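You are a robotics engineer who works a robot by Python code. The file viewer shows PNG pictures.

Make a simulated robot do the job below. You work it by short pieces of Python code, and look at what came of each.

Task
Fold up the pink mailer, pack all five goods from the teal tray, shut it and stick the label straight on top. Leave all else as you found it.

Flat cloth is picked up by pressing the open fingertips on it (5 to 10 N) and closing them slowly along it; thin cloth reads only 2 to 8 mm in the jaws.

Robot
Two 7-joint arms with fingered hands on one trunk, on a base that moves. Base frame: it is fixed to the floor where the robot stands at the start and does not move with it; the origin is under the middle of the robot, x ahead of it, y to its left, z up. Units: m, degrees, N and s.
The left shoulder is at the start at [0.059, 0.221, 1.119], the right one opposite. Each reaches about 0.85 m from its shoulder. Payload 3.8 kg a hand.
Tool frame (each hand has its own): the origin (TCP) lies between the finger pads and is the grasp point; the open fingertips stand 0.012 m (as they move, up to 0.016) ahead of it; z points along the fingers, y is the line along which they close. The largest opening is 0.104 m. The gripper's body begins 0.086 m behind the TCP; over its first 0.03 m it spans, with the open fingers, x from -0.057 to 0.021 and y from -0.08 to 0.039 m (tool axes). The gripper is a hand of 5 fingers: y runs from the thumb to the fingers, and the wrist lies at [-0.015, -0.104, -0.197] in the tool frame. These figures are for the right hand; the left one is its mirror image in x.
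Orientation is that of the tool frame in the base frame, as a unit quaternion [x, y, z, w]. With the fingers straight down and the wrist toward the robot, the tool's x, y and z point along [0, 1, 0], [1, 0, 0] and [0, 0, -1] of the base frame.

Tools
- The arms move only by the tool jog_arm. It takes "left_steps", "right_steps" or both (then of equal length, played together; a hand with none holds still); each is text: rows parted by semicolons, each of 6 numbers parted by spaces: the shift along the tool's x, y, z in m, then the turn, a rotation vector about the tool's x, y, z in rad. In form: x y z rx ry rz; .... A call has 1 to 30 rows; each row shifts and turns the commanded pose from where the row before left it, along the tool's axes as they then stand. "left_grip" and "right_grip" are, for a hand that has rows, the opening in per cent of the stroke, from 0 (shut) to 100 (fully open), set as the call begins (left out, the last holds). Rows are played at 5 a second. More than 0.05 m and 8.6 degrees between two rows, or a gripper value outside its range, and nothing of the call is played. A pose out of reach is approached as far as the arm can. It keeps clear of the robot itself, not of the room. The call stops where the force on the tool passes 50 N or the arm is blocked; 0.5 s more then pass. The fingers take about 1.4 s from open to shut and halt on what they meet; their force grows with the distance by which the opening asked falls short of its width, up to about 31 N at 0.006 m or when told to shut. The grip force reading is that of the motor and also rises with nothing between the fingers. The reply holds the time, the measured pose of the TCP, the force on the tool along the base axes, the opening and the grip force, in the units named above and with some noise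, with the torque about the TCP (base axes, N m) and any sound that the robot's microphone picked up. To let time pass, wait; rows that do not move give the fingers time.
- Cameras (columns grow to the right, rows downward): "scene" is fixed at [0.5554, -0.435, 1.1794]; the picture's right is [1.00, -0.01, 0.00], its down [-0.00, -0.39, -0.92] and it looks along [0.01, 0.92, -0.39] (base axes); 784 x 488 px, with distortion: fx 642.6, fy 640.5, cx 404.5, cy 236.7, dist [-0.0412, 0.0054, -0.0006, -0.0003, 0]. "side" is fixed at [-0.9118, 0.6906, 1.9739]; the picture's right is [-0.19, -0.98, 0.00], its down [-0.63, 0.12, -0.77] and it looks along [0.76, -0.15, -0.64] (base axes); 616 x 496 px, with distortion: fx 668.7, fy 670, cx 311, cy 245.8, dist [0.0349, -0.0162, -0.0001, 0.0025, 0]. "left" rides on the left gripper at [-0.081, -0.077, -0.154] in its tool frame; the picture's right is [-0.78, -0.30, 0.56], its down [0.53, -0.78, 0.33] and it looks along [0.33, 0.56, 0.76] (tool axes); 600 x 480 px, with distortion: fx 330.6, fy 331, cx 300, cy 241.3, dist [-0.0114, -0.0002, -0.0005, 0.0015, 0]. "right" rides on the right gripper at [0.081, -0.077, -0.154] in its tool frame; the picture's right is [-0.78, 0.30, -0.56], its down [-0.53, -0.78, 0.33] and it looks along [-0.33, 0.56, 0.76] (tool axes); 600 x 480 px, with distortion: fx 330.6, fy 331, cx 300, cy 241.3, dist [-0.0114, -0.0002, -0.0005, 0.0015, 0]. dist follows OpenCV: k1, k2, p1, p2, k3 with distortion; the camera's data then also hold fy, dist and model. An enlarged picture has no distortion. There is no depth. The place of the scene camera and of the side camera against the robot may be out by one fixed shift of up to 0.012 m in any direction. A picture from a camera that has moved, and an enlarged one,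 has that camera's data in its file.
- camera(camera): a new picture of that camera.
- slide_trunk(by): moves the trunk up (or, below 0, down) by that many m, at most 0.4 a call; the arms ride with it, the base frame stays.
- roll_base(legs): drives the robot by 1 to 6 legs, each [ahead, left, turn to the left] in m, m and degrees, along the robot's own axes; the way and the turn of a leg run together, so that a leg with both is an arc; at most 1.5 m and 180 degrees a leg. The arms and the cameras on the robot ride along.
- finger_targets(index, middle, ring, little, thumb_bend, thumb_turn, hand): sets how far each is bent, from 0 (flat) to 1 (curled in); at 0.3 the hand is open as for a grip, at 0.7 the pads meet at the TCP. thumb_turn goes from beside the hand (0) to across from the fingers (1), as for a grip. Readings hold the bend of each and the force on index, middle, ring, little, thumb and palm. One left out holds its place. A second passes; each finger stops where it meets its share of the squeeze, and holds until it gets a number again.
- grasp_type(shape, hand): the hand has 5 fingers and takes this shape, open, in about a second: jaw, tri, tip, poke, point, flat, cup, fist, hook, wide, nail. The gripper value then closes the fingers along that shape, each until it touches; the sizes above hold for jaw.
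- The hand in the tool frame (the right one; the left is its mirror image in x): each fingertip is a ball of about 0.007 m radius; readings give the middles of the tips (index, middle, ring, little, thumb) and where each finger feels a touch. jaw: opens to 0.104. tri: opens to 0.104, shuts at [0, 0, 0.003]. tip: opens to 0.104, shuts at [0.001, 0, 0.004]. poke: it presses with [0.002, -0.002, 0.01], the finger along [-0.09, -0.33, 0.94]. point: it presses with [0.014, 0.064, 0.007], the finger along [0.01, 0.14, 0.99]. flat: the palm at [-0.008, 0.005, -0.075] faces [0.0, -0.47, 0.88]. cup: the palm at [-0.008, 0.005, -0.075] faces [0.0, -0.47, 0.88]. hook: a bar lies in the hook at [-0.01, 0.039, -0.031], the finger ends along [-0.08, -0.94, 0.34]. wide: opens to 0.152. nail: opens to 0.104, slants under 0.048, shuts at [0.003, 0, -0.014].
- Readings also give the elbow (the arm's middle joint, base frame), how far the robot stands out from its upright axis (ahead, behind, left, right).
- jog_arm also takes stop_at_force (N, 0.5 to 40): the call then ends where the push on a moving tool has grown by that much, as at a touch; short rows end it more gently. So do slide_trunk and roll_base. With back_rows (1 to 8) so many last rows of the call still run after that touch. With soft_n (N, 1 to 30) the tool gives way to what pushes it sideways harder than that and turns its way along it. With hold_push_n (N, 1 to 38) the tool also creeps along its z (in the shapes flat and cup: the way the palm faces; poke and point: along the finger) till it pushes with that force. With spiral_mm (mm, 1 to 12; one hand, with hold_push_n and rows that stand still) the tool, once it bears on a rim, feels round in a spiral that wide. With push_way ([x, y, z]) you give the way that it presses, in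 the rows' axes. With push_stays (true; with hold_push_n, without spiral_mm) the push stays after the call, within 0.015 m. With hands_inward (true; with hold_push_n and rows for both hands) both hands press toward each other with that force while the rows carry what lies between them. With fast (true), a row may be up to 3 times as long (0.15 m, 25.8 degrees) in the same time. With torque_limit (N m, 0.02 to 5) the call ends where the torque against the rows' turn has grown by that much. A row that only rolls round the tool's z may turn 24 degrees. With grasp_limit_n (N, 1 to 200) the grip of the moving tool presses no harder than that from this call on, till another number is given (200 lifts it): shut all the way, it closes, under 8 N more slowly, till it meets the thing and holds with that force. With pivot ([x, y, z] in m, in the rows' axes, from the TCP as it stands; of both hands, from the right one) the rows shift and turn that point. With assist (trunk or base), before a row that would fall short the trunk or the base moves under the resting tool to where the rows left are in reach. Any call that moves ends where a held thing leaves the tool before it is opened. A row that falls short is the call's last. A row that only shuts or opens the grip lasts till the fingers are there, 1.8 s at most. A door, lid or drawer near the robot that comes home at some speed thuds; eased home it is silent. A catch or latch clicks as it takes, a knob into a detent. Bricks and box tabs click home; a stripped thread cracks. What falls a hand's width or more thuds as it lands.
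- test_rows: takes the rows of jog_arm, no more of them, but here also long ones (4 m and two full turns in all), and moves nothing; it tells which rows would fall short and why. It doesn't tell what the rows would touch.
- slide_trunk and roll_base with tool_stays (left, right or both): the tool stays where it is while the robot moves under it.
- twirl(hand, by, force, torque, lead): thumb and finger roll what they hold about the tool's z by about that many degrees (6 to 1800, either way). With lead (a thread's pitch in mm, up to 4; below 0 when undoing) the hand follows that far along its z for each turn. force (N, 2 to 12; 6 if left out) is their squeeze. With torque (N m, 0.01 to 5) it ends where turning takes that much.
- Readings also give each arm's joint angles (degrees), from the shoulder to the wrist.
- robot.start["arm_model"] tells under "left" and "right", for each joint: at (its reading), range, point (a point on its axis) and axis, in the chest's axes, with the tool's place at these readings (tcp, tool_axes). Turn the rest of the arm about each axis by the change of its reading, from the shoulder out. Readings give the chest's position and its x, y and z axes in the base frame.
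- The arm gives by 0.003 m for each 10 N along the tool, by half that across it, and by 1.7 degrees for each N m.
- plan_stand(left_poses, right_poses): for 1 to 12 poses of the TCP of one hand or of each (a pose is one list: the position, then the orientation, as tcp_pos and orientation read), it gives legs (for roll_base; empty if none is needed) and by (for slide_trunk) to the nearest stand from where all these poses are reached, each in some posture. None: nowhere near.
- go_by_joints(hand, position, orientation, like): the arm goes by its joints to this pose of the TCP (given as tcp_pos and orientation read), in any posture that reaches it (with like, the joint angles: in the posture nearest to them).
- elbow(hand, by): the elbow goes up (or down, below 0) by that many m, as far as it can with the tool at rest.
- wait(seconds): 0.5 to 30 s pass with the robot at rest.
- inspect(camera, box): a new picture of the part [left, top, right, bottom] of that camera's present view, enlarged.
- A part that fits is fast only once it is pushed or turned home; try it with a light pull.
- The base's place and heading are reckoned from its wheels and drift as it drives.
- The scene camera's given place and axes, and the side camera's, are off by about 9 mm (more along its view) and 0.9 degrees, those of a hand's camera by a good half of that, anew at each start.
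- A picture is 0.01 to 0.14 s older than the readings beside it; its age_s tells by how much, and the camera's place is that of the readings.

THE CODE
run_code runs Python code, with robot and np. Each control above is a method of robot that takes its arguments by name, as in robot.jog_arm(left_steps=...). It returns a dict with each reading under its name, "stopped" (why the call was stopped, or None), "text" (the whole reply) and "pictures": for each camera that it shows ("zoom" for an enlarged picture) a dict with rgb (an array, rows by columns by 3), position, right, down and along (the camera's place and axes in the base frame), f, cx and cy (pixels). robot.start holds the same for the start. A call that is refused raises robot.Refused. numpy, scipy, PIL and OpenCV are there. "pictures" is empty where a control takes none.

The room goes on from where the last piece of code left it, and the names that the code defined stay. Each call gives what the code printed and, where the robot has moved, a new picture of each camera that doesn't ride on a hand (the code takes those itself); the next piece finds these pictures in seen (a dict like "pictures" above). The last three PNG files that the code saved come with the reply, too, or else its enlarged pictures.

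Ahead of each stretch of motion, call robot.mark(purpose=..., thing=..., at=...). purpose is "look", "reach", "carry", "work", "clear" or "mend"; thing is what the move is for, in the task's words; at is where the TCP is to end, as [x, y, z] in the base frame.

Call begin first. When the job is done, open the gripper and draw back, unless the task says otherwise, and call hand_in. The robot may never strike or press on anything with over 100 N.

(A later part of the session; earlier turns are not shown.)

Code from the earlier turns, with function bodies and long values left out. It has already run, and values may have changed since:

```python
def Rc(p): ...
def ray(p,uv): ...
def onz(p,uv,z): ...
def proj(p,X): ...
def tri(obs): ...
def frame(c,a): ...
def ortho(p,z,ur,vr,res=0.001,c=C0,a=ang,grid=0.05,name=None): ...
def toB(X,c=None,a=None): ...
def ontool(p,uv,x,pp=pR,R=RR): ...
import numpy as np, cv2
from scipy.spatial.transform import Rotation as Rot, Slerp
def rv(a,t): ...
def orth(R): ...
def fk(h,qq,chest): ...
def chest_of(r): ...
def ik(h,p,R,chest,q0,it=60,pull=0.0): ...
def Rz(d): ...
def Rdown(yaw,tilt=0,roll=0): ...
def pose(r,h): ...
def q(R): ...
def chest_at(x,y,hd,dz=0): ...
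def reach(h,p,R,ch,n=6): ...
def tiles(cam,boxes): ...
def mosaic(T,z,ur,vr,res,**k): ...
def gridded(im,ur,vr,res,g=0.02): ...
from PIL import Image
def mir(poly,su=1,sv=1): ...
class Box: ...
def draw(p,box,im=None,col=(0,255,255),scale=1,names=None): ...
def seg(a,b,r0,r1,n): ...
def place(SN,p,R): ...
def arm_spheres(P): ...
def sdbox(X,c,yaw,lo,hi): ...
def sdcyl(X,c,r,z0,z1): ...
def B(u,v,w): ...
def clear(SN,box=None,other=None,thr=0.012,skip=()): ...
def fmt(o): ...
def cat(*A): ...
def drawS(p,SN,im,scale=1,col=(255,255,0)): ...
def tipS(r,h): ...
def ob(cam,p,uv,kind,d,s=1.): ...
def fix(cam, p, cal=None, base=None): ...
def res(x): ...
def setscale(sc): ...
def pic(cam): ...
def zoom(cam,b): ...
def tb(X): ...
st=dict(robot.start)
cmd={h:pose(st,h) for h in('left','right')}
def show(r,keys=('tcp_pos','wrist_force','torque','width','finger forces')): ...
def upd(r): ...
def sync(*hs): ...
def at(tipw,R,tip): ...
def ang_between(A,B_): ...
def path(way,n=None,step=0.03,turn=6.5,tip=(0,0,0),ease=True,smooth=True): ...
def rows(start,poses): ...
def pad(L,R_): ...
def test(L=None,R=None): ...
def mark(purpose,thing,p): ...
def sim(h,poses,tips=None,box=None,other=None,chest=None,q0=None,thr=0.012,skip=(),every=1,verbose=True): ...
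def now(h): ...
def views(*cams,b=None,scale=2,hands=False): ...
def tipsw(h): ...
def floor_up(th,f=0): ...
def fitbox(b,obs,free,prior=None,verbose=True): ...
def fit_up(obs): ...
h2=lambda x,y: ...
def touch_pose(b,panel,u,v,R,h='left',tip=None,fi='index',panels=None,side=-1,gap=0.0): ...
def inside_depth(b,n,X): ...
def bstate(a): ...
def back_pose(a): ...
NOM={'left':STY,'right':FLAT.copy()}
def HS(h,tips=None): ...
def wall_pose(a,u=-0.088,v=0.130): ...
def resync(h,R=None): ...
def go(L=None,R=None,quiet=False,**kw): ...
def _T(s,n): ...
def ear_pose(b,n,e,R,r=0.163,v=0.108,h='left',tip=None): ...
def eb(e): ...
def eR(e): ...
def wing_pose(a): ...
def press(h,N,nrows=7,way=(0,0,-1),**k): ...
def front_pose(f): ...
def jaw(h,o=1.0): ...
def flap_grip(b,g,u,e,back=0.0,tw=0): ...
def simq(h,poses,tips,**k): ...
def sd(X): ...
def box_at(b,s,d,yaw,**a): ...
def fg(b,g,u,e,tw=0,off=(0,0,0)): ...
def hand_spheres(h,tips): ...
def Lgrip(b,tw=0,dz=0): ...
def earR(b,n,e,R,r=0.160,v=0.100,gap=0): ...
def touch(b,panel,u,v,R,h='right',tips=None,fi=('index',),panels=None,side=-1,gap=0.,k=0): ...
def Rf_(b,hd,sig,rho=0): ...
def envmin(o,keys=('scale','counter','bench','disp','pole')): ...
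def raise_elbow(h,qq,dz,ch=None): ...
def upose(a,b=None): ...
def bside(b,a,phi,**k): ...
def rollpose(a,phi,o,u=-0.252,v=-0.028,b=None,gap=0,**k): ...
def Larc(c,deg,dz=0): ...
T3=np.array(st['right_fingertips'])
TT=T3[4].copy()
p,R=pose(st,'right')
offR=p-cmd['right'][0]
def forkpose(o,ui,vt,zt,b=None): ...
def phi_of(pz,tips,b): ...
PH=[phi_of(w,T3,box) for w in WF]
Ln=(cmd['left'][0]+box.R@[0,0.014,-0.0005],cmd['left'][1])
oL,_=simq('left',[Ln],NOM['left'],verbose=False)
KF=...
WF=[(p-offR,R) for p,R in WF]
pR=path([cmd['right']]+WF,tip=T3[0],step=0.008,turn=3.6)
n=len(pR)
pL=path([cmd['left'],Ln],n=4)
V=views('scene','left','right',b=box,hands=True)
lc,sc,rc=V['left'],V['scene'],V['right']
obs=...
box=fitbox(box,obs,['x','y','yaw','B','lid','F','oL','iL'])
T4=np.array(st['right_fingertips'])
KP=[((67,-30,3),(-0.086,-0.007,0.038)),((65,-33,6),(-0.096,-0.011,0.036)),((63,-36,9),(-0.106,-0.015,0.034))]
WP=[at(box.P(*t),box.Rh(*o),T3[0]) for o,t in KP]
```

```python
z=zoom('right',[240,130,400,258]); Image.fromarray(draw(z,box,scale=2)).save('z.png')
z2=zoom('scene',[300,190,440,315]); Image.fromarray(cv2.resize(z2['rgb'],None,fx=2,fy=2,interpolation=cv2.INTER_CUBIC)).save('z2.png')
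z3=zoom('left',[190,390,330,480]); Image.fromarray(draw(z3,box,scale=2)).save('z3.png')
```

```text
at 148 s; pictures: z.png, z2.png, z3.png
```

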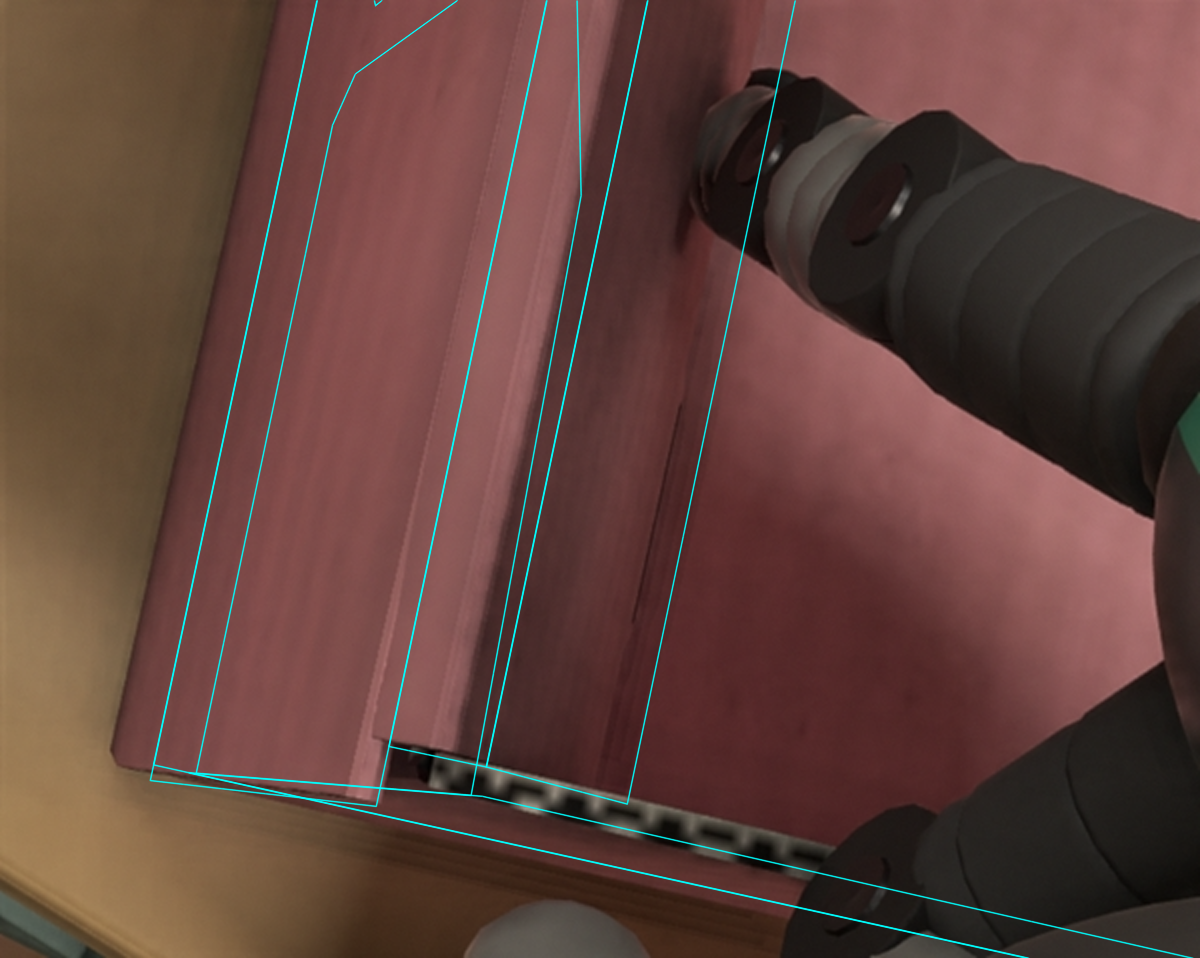

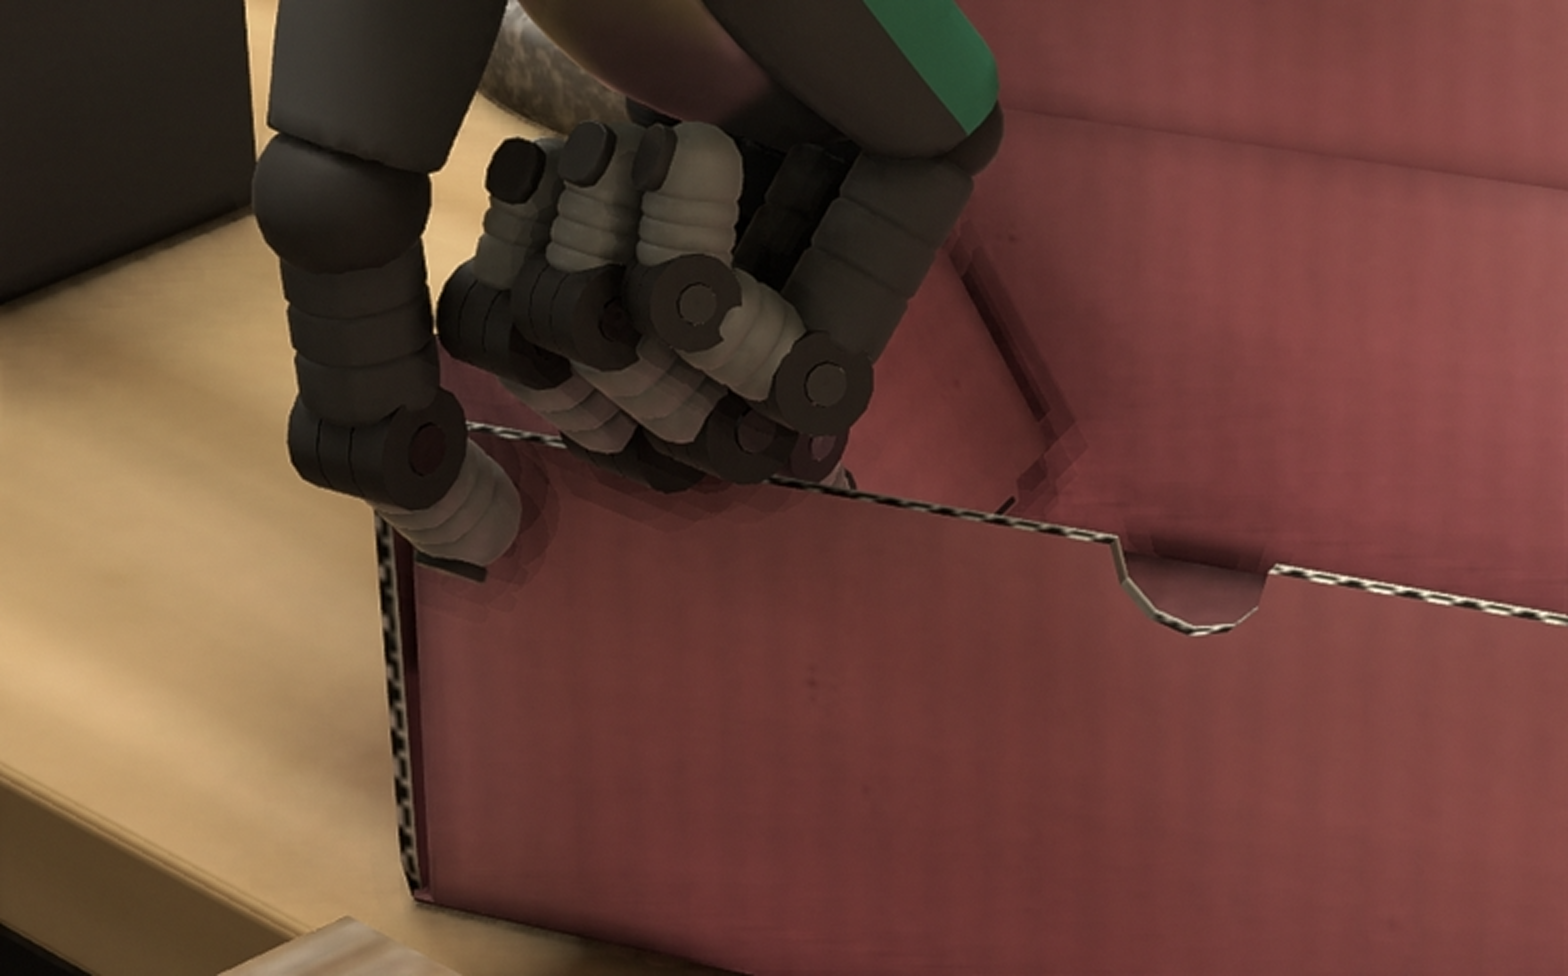

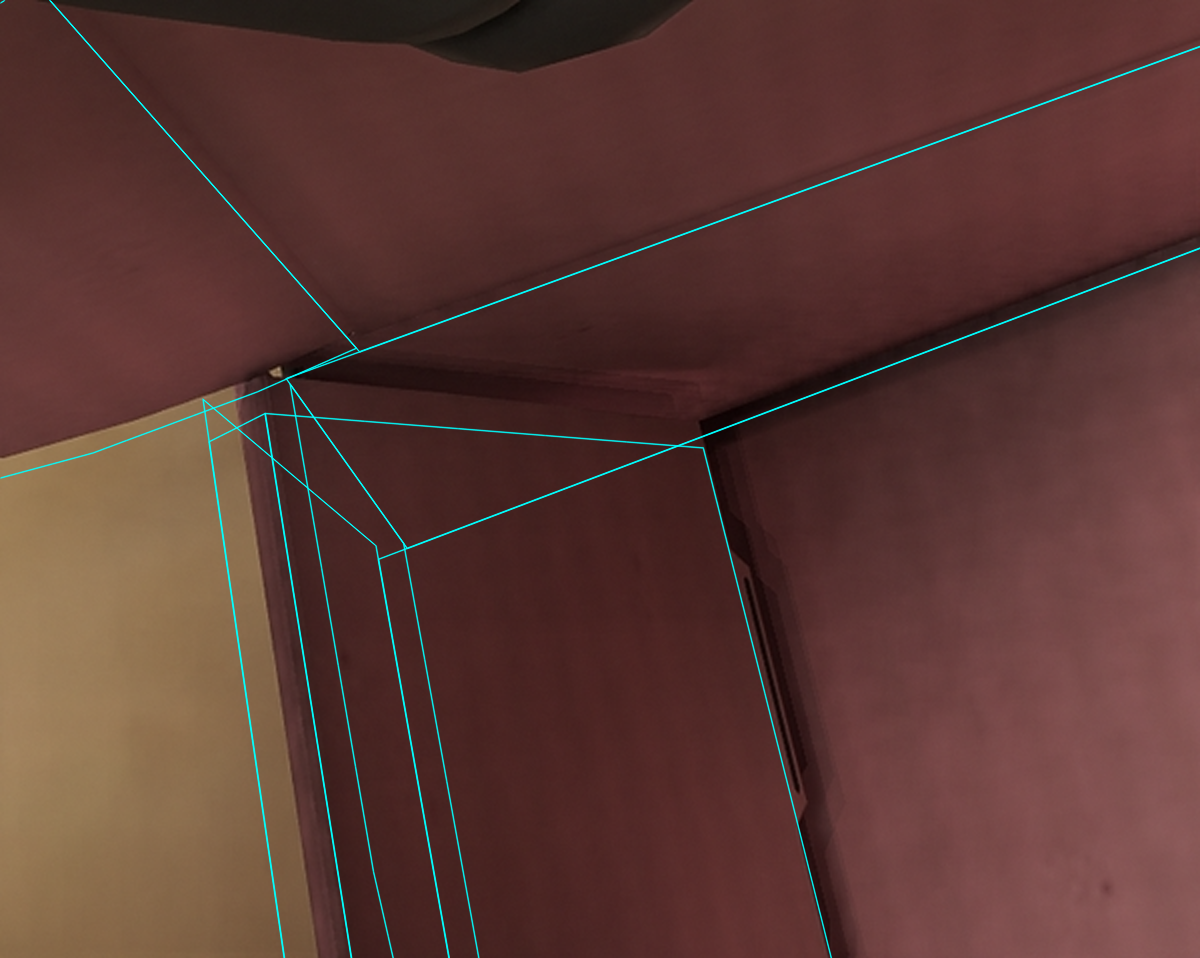

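```python
KP=[((67,-30,2),(-0.086,-0.009,0.039)),((65,-33,5),(-0.096,-0.012,0.038)),((63,-36,8),(-0.106,-0.015,0.036))]
WP=[at(box.P(*t),box.Rh(*o),T3[0]) for o,t in KP]
pR=path([cmd['right']]+WP,tip=T3[0],step=0.005,turn=3); print(len(pR))
pL=[(cmd['left'][0]-[0,0,0.0015],cmd['left'][1])]
mark('work','pink mailer left inner wall',pR[-1][0])
r=go(pL,pR)
print(st['right_fingertips'],box.inv(tipsw('right')[[0,4]]))
box=box.copy(oL=89,sL=88,iL=88)
V=views('scene','left','right',b=box,hands=True)
```

```text
9
t 150.1 stopped: None
  left {'tcp_pos': [0.601, 0.2865, 1.0543], 'wrist_force': [-2.7, 1.8, 8.5], 'torque': [0.11, -0.01, -0.27], 'width': 0.0, 'finger forces': [9.0, 5.6, 7.4, 1.7, 22.8, 0.1]}
  right {'tcp_pos': [0.4519, 0.1639, 0.8935], 'wrist_force': [6.3, -2.9, -0.6], 'torque': [-0.18, -0.13, -0.69], 'width': 0.0814, 'finger forces': [6.0, 0.1, 0.0, 0.0, 0.1, 0.1]}
  + left_touch [[-0.0081, -0.0022, 0.0041], [0.01, -0.0015, 0.0026], [0.0283, -0.0023, -0.0006], [0.0428, -0.0012, -0.0118], [-0.0014, -0.005, 0.0029]]
  + right_touch [[0.0191, 0.1058, -0.0348], None, None, None, None]
  + left joints allow a turn about the tool's z of [80.0, -70.0]
  + right joints allow a turn about the tool's z of [20.0, -10.0]
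  err left [-3.3  0.6  4.9] 0.6 elbow [0.2167, 0.4668, 1.1249] [98.4, 63.1, -76.1, 115.3, 40.6, -90.7, 122.1]
  err right [ 1.9 -1.4 -1.6] 1.4 elbow [0.3427, -0.1344, 1.1153] [98.6, -11.4, -90.0, 53.8, -85.0, 85.5, -153.6]
[[0.0155, 0.1056, -0.0369], [-0.0091, -0.007, -0.0574], [-0.0252, -0.0109, -0.0631], [-0.0357, -0.0098, -0.0673], [0.0081, 0.0136, -0.008]] [[-0.0982 -0.001   0.0389]
 [-0.1315 -0.0868  0.0687]]
at 150 s; pictures: scene, side, v_scene.png, v_left.png, v_right.png
```

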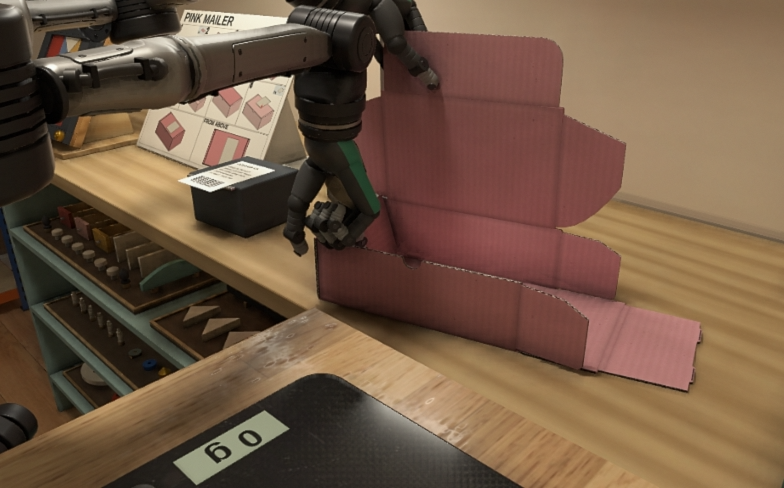

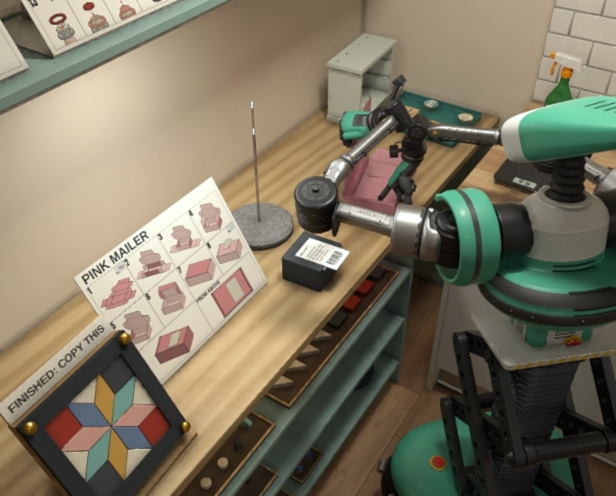

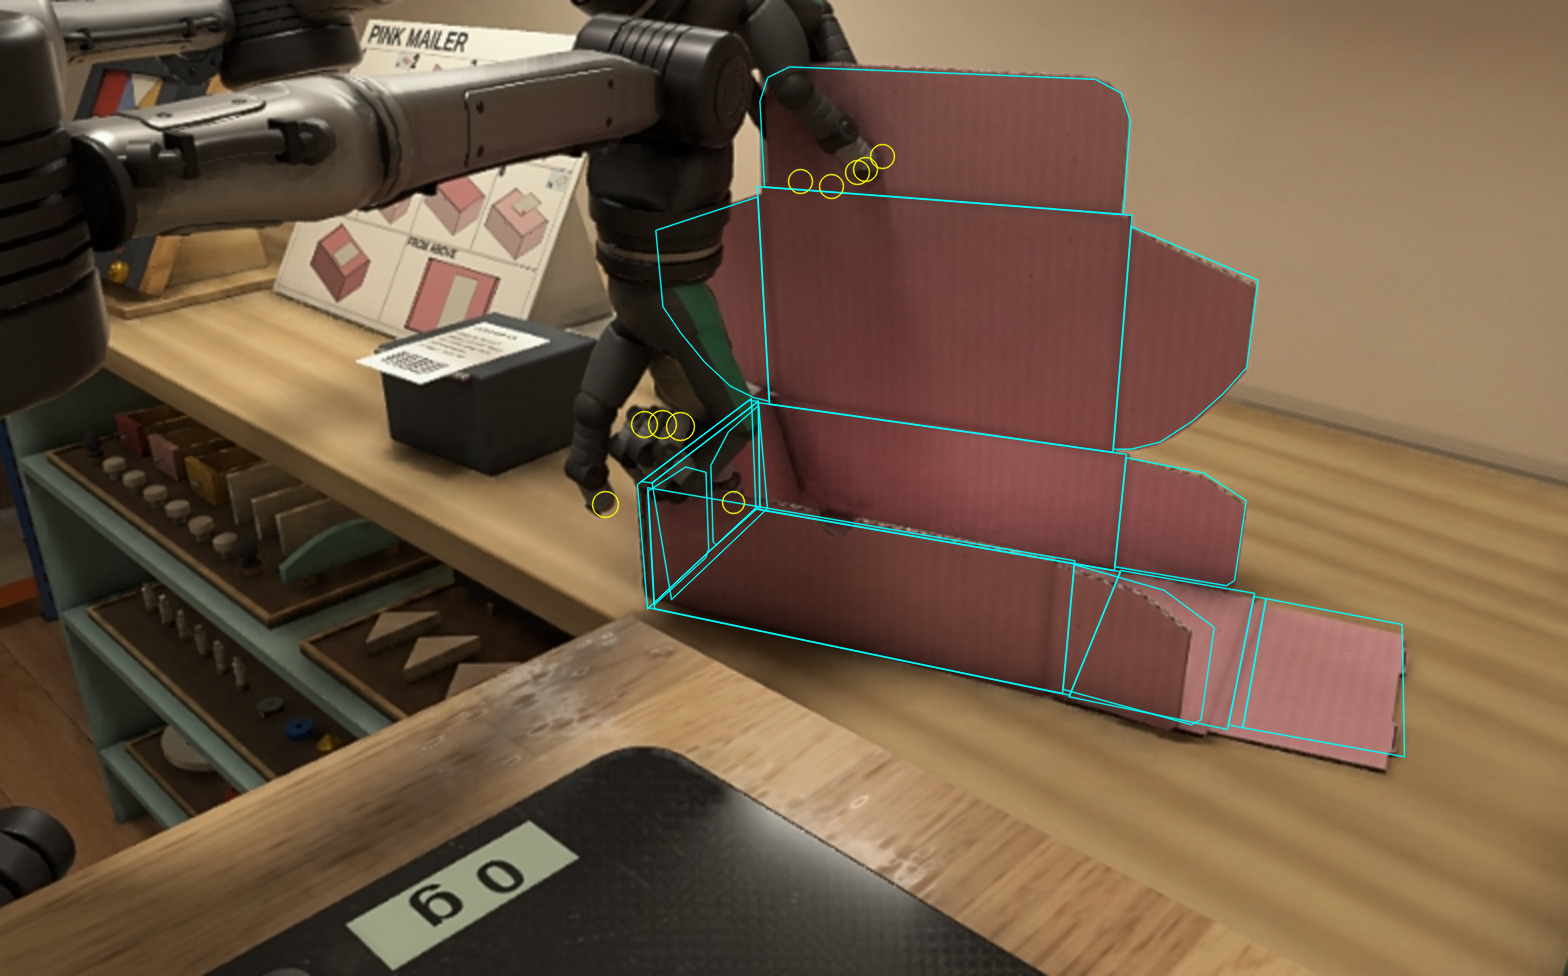

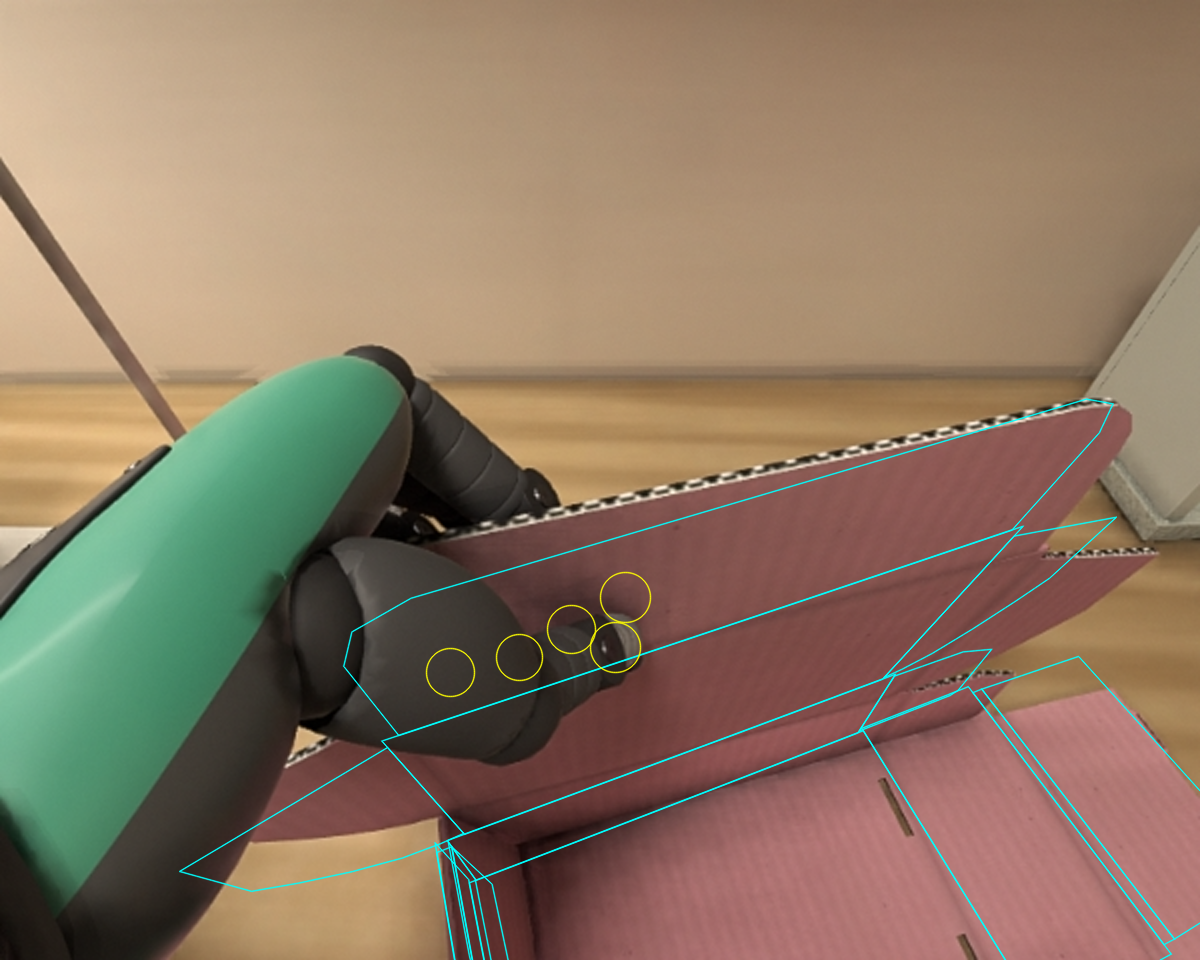

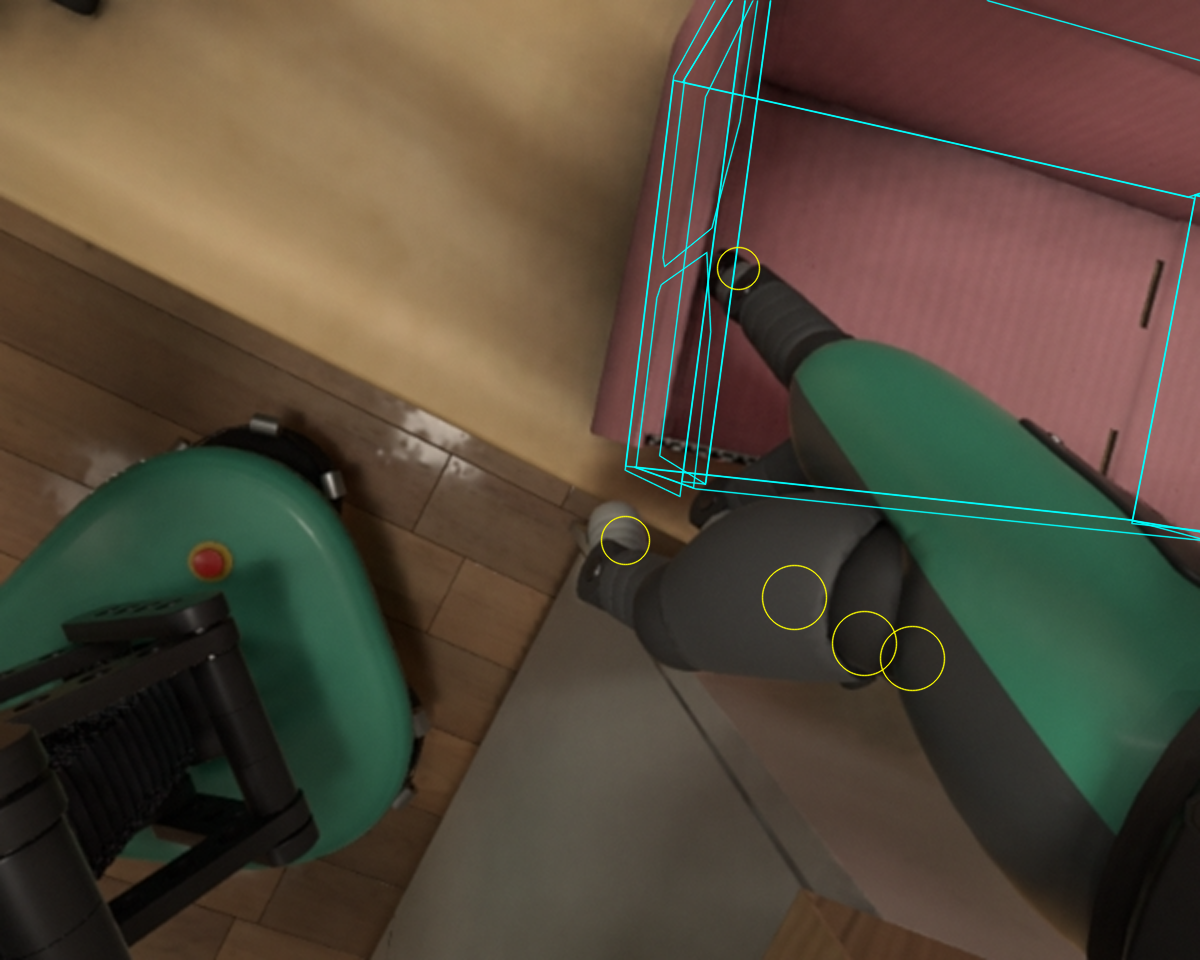

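```python
print(st['text'][-900:])
z=zoom('right',[270,0,470,260]); Image.fromarray(cv2.resize(z['rgb'],None,fx=2,fy=2,interpolation=cv2.INTER_CUBIC)).save('z.png')
z2=zoom('scene',[300,180,440,315]); Image.fromarray(cv2.resize(z2['rgb'],None,fx=2,fy=2,interpolation=cv2.INTER_CUBIC)).save('z2.png')
def gam(a,g=0.6): return (255*(a/255.)**g).astype(np.uint8)
z3=zoom('left',[200,390,320,480]); Image.fromarray(gam(cv2.resize(z3['rgb'],None,fx=2,fy=2,interpolation=cv2.INTER_CUBIC))).save('z3.png')
```

```text
ight_torque: [-0.18, -0.13, -0.69]
right_width: 0.0814
right_grip_force: 3.1
right_shape: fingers
right_bend: [0.0, 1.0, 1.0, 1.0, 0.87, 0.94]
right_finger forces: [6.0, 0.1, 0.0, 0.0, 0.1, 0.1]
right_fingertips: [[0.0155, 0.1056, -0.0369], [-0.0091, -0.007, -0.0574], [-0.0252, -0.0109, -0.0631], [-0.0357, -0.0098, -0.0673], [0.0081, 0.0136, -0.008]]
right_touch: [[0.0191, 0.1058, -0.0348], -, -, -, -]
right_joint angles: [98.6, -11.4, -90.0, 53.8, -85.0, 85.5, -153.6]
right_elbow: [0.3427, -0.1344, 1.1153]
left joints allow a turn about the tool's z of: [80.0, -70.0]
right joints allow a turn about the tool's z of: [20.0, -10.0]
trunk travel left (down, up): [-0.202, 0.255]
robot x, y, heading: [-0.0022, -0.002, -0.1]
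stands out: [0.622, 0.383, 0.539, 0.309]
chest position: [0.02, -0.0004, 1.1281]
chest axes: [[0.9855, -0.0001, -0.1699], [0.0002, 1.0, 0.0004], [0.1699, -0.0004, 0.9855]]
at 150 s; pictures: z.png, z2.png, z3.png
```

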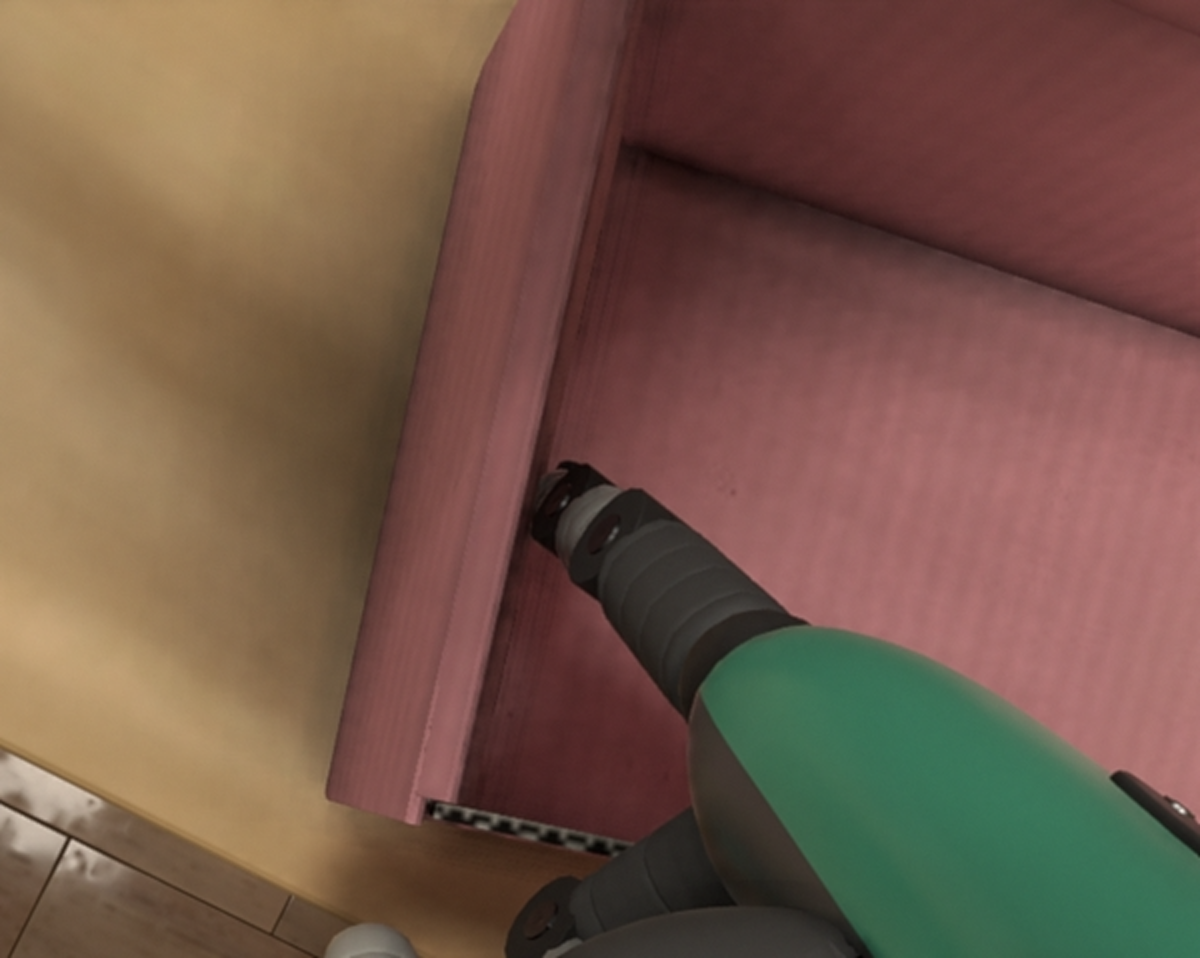

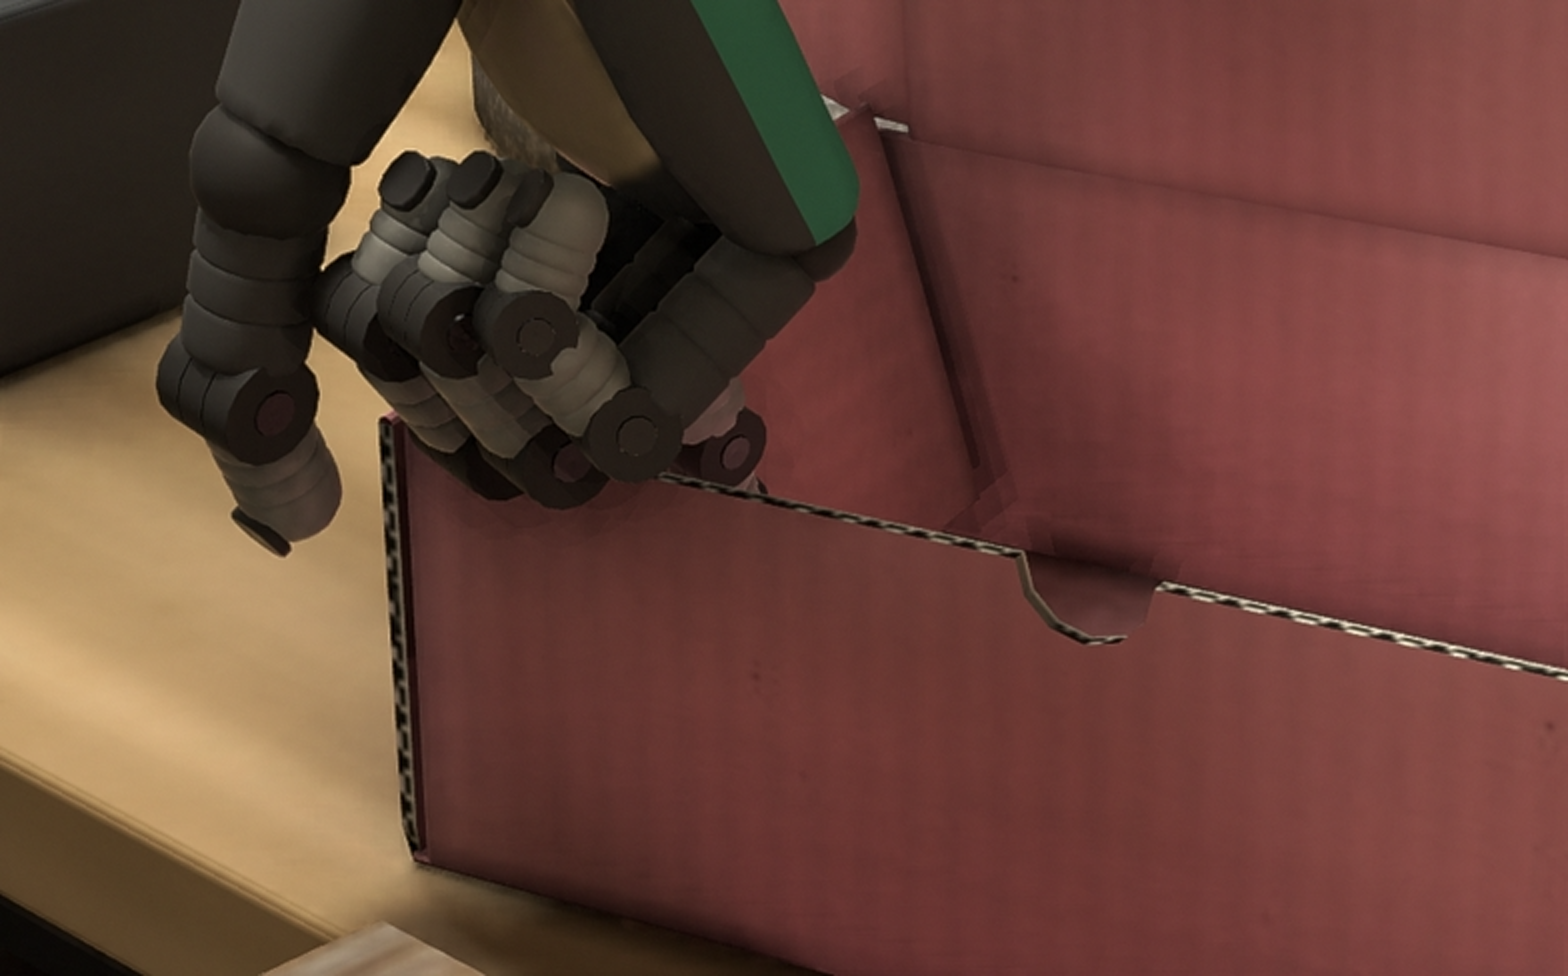

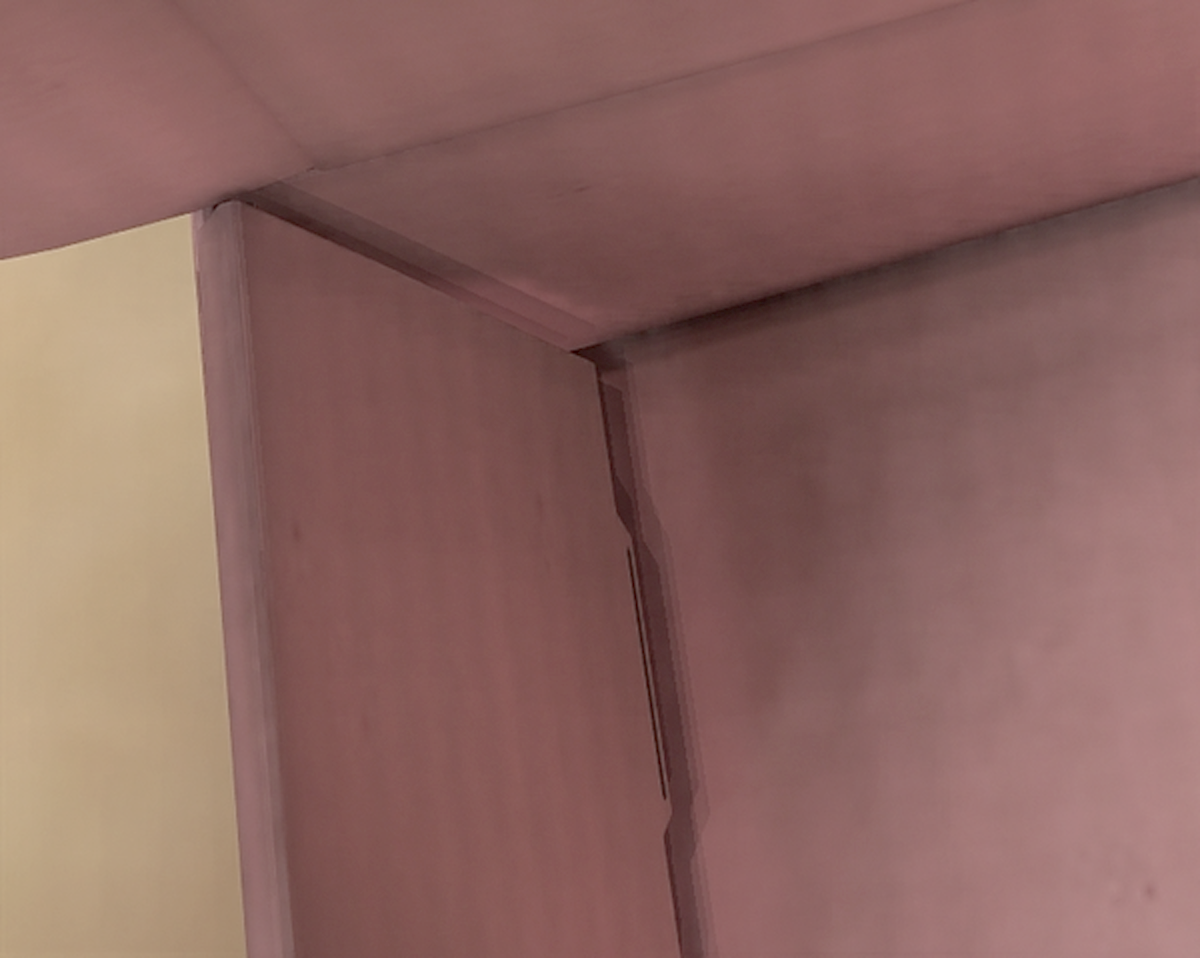

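```python
lc,sc,rc=V['left'],V['scene'],V['right']
obs=[(sc,h2(1387,768),'iR',(267.5,-64)),(sc,h2(1401,634),'iR',(267.5,64)),(sc,h2(1255,282),'wR',(170,249)),(sc,h2(1243,503),'eBR',(179,125)),
(sc,h2(1191,630),'eFR',(179,-125),-3),(lc,h2(1111,688),'iR',(267.5,64)),(lc,h2(1160,554),'wR',(170,249)),(lc,h2(1015,674),'eBR',(179,125)),(z3,h2(596,362),'iL',(-267.5,64),-3),(z,h2(326,795),'oL',(-116,-71),-3),(z,h2(405,821),'oL',(-190.5,-71),-3),(z2,h2(379,422),'oL',(-190.5,-71),-3),(z2,h2(972,468),'iL',(-267.5,64),-3),(z3,h2(241,202),'iL',(-197,67),-3),(z2,h2(872,112),'iL',(-197,67),-3)]
box=fitbox(box.copy(sL=72,iL=88),obs,['x','y','yaw','B','lid','F','oL','iL','sL','tx','ty','z'])
for a,b_ in (((z3,h2(596,362)),(z2,h2(972,468))),((z3,h2(241,202)),(z2,h2(872,112)))):
    X=tri([a,b_]); print(X, box.inv(X[0]) if isinstance(X,tuple) else box.inv(X))
print(box.inv(tipsw('right')[[0,4]]))
Image.fromarray(draw(z3,box,scale=2)).save('z3.png'); Image.fromarray(draw(z2,box,scale=2)).save('z2.png')
```

```text
fit [0.611  0.2108 0.8248] -28.13 [ 0.4157 -0.7298  0.    ] {'B': 90.7, 'lid': 5.7, 'wL': 5.7, 'eBL': 90.0, 'F': 96.9, 'eFL': 90.0, 'eFR': -7.1, 'wR': -2.0, 'oL': 89.1, 'sL': 33.3, 'iL': 130.3} res mm [-3.1  1.8  2.2  1.4 -2.2  0.6  1.1  1.9 -3.3 -1.4  0.1 -3.5  0.1 -0.7  1.  -1.2 -1.3  0.9  1.6  1.1  0.3  0.5 -1.  -1.2  2.4  2.7 -0.4  1.   0.9
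 -2.5]
(array([0.5601, 0.3103, 0.8416]), [array([-6.5,  6.7]), array([ 4.9, -0.4])]) [[-0.0918  0.0637  0.0168]]
(array([0.5423, 0.3258, 0.9031]), [array([-3.9,  3.6]), array([ 2.4, -0.1])]) [[-0.1148  0.069   0.0783]]
[[-0.0937 -0.0104  0.0384]
 [-0.1196 -0.0987  0.0681]]
at 150 s; pictures: z3.png, z2.png
```

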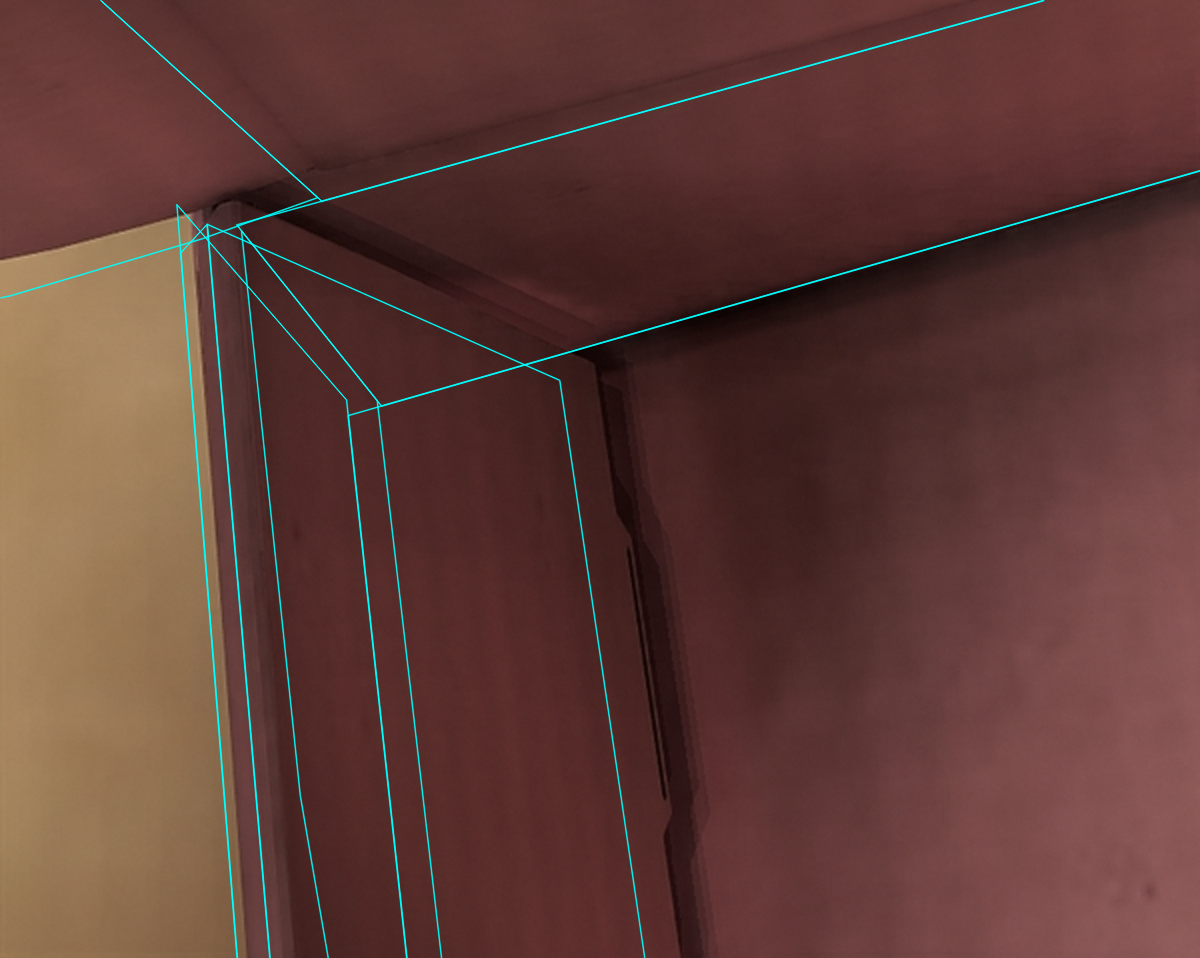

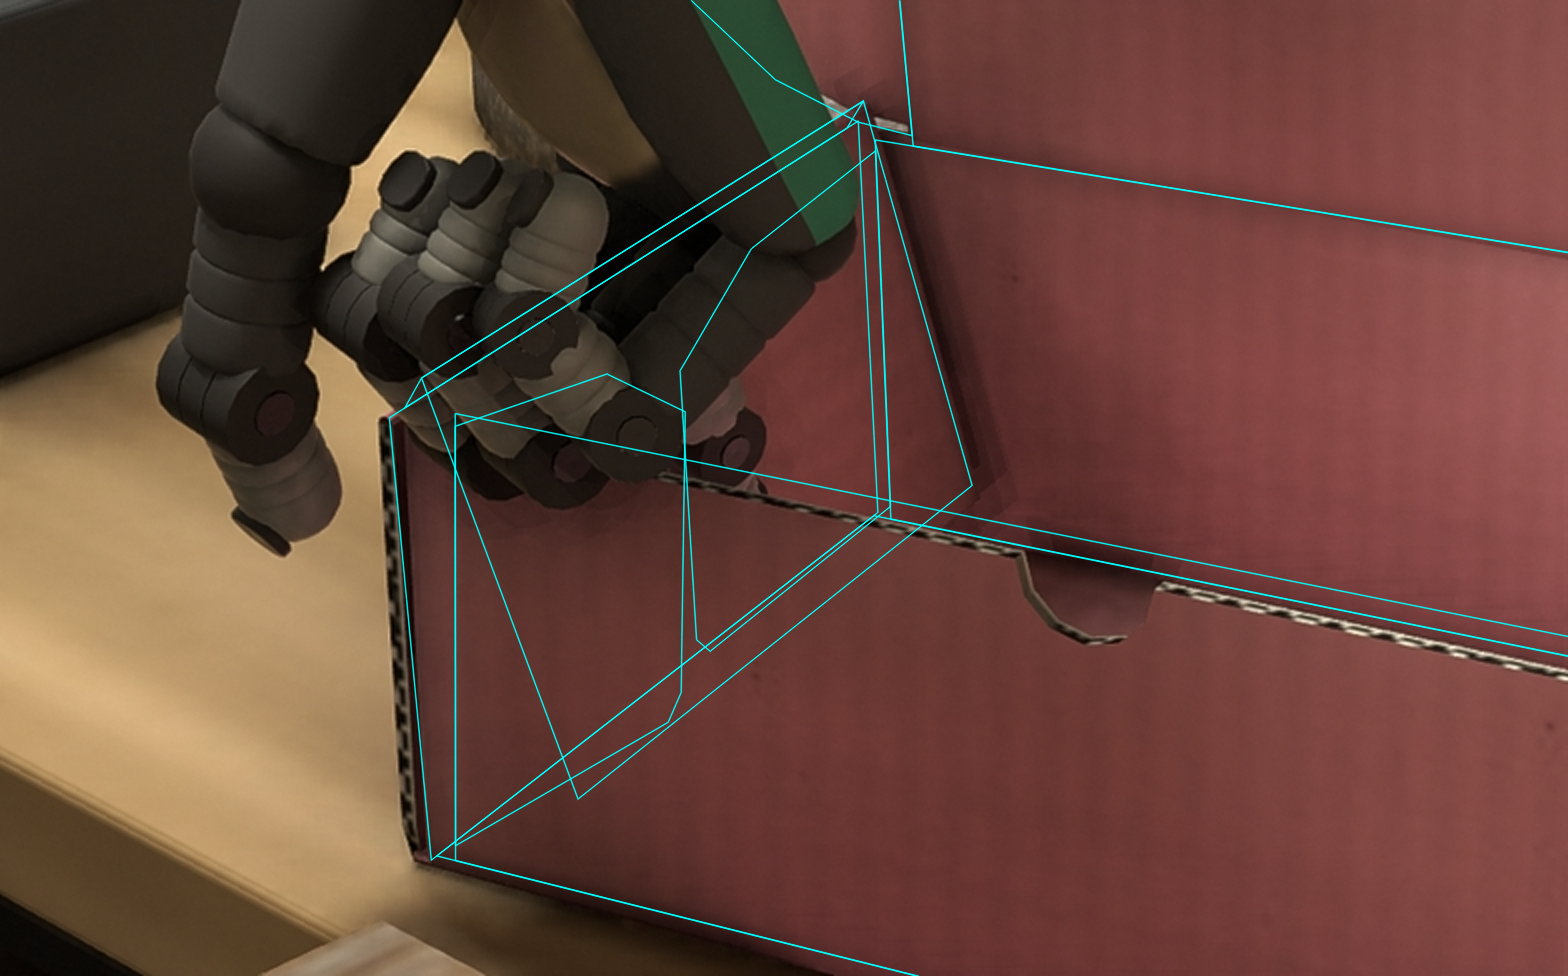

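```python
box.a.update(F=90,sL=55,iL=105,B=90,oL=89.5); box.tilt[:]=0; box.c[2]=0.8243; box.yaw=-27.8
T5=np.array(st['right_fingertips']); p,R=pose(st,'right'); c0=cmd['right']
print(box.inv(p+R@T5[0]),box.inv(c0[0]+c0[1]@T5[0]),box.inv(p+R@np.array([-0.0095,0.025,-0.033])))
SL=now('left'); print(fmt(clear(cat(place(hand_spheres('right',T5),p,R),arm_spheres(fk('right',np.radians(st['right_joint angles']),chest_of(st))[2])),box,SL,thr=0.03)))
def shift(c,tip,d,rot=(0,0,0),b=None):
    b=b or box; Rr=Rot.from_rotvec(b.R@np.radians(rot)).as_matrix(); return at(c[0]+c[1]@tip+b.R@np.array(d),Rr@c[1],tip)
WP=[shift(c0,T5[0],(0.001,-0.008,-0.009),(0,2,0)),shift(c0,T5[0],(0.001,-0.016,-0.020),(0,4,0))]
dv=(p-c0[0]); 
o,qq=simq('right',[(a+dv,b_@c0[1].T@R) for a,b_ in WP],T5,box=box,other=SL,thr=0.015)
pR=path([c0]+WP,tip=T5[0],step=0.004,turn=3); print(len(pR)); test(None,pR)
```

```text
[[-0.0938 -0.0099  0.0389]] [[-0.0987 -0.0088  0.041 ]] [[-0.093  -0.0838  0.0798]]
index/iL:-6 middle/F:4 index/sL:9 index/eFL:11 ring/F:11 index/oL:14 middle/iL:14 middle/sL:17 middle/eFL:17 thumb/F:17 index/eBL:17 thumb/oL:18 middle/oL:19 thumb/eFL:20 thumb/sL:23 cam/other_wrist:24 little/F:24 thumb/iL:24 index/F:28 cam/other_palm:29
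   0  index/iL:-7 middle/F:3 ring/F:11 index/sL:11 index/eFL:12 
   1  index/iL:-8 middle/F:1 index/F:4 ring/F:8 index/floor:12 index/sL:12 palm/F:13 index/eFL:13 index/bench:15 ('q', [95.0, -7.0, -90.0, 57.0, -84.0, 84.0, -155.0], 'elb', [-0.07, -0.45, 0.28])
8
every row is in reach
right fingertips at the last pose, as now bent (base frame): [[0.506, 0.231, 0.843], [0.479, 0.154, 0.923], [0.491, 0.142, 0.927], [0.5, 0.135, 0.928], [0.45, 0.167, 0.877]]
at 150 s; pictures: scene, side
```

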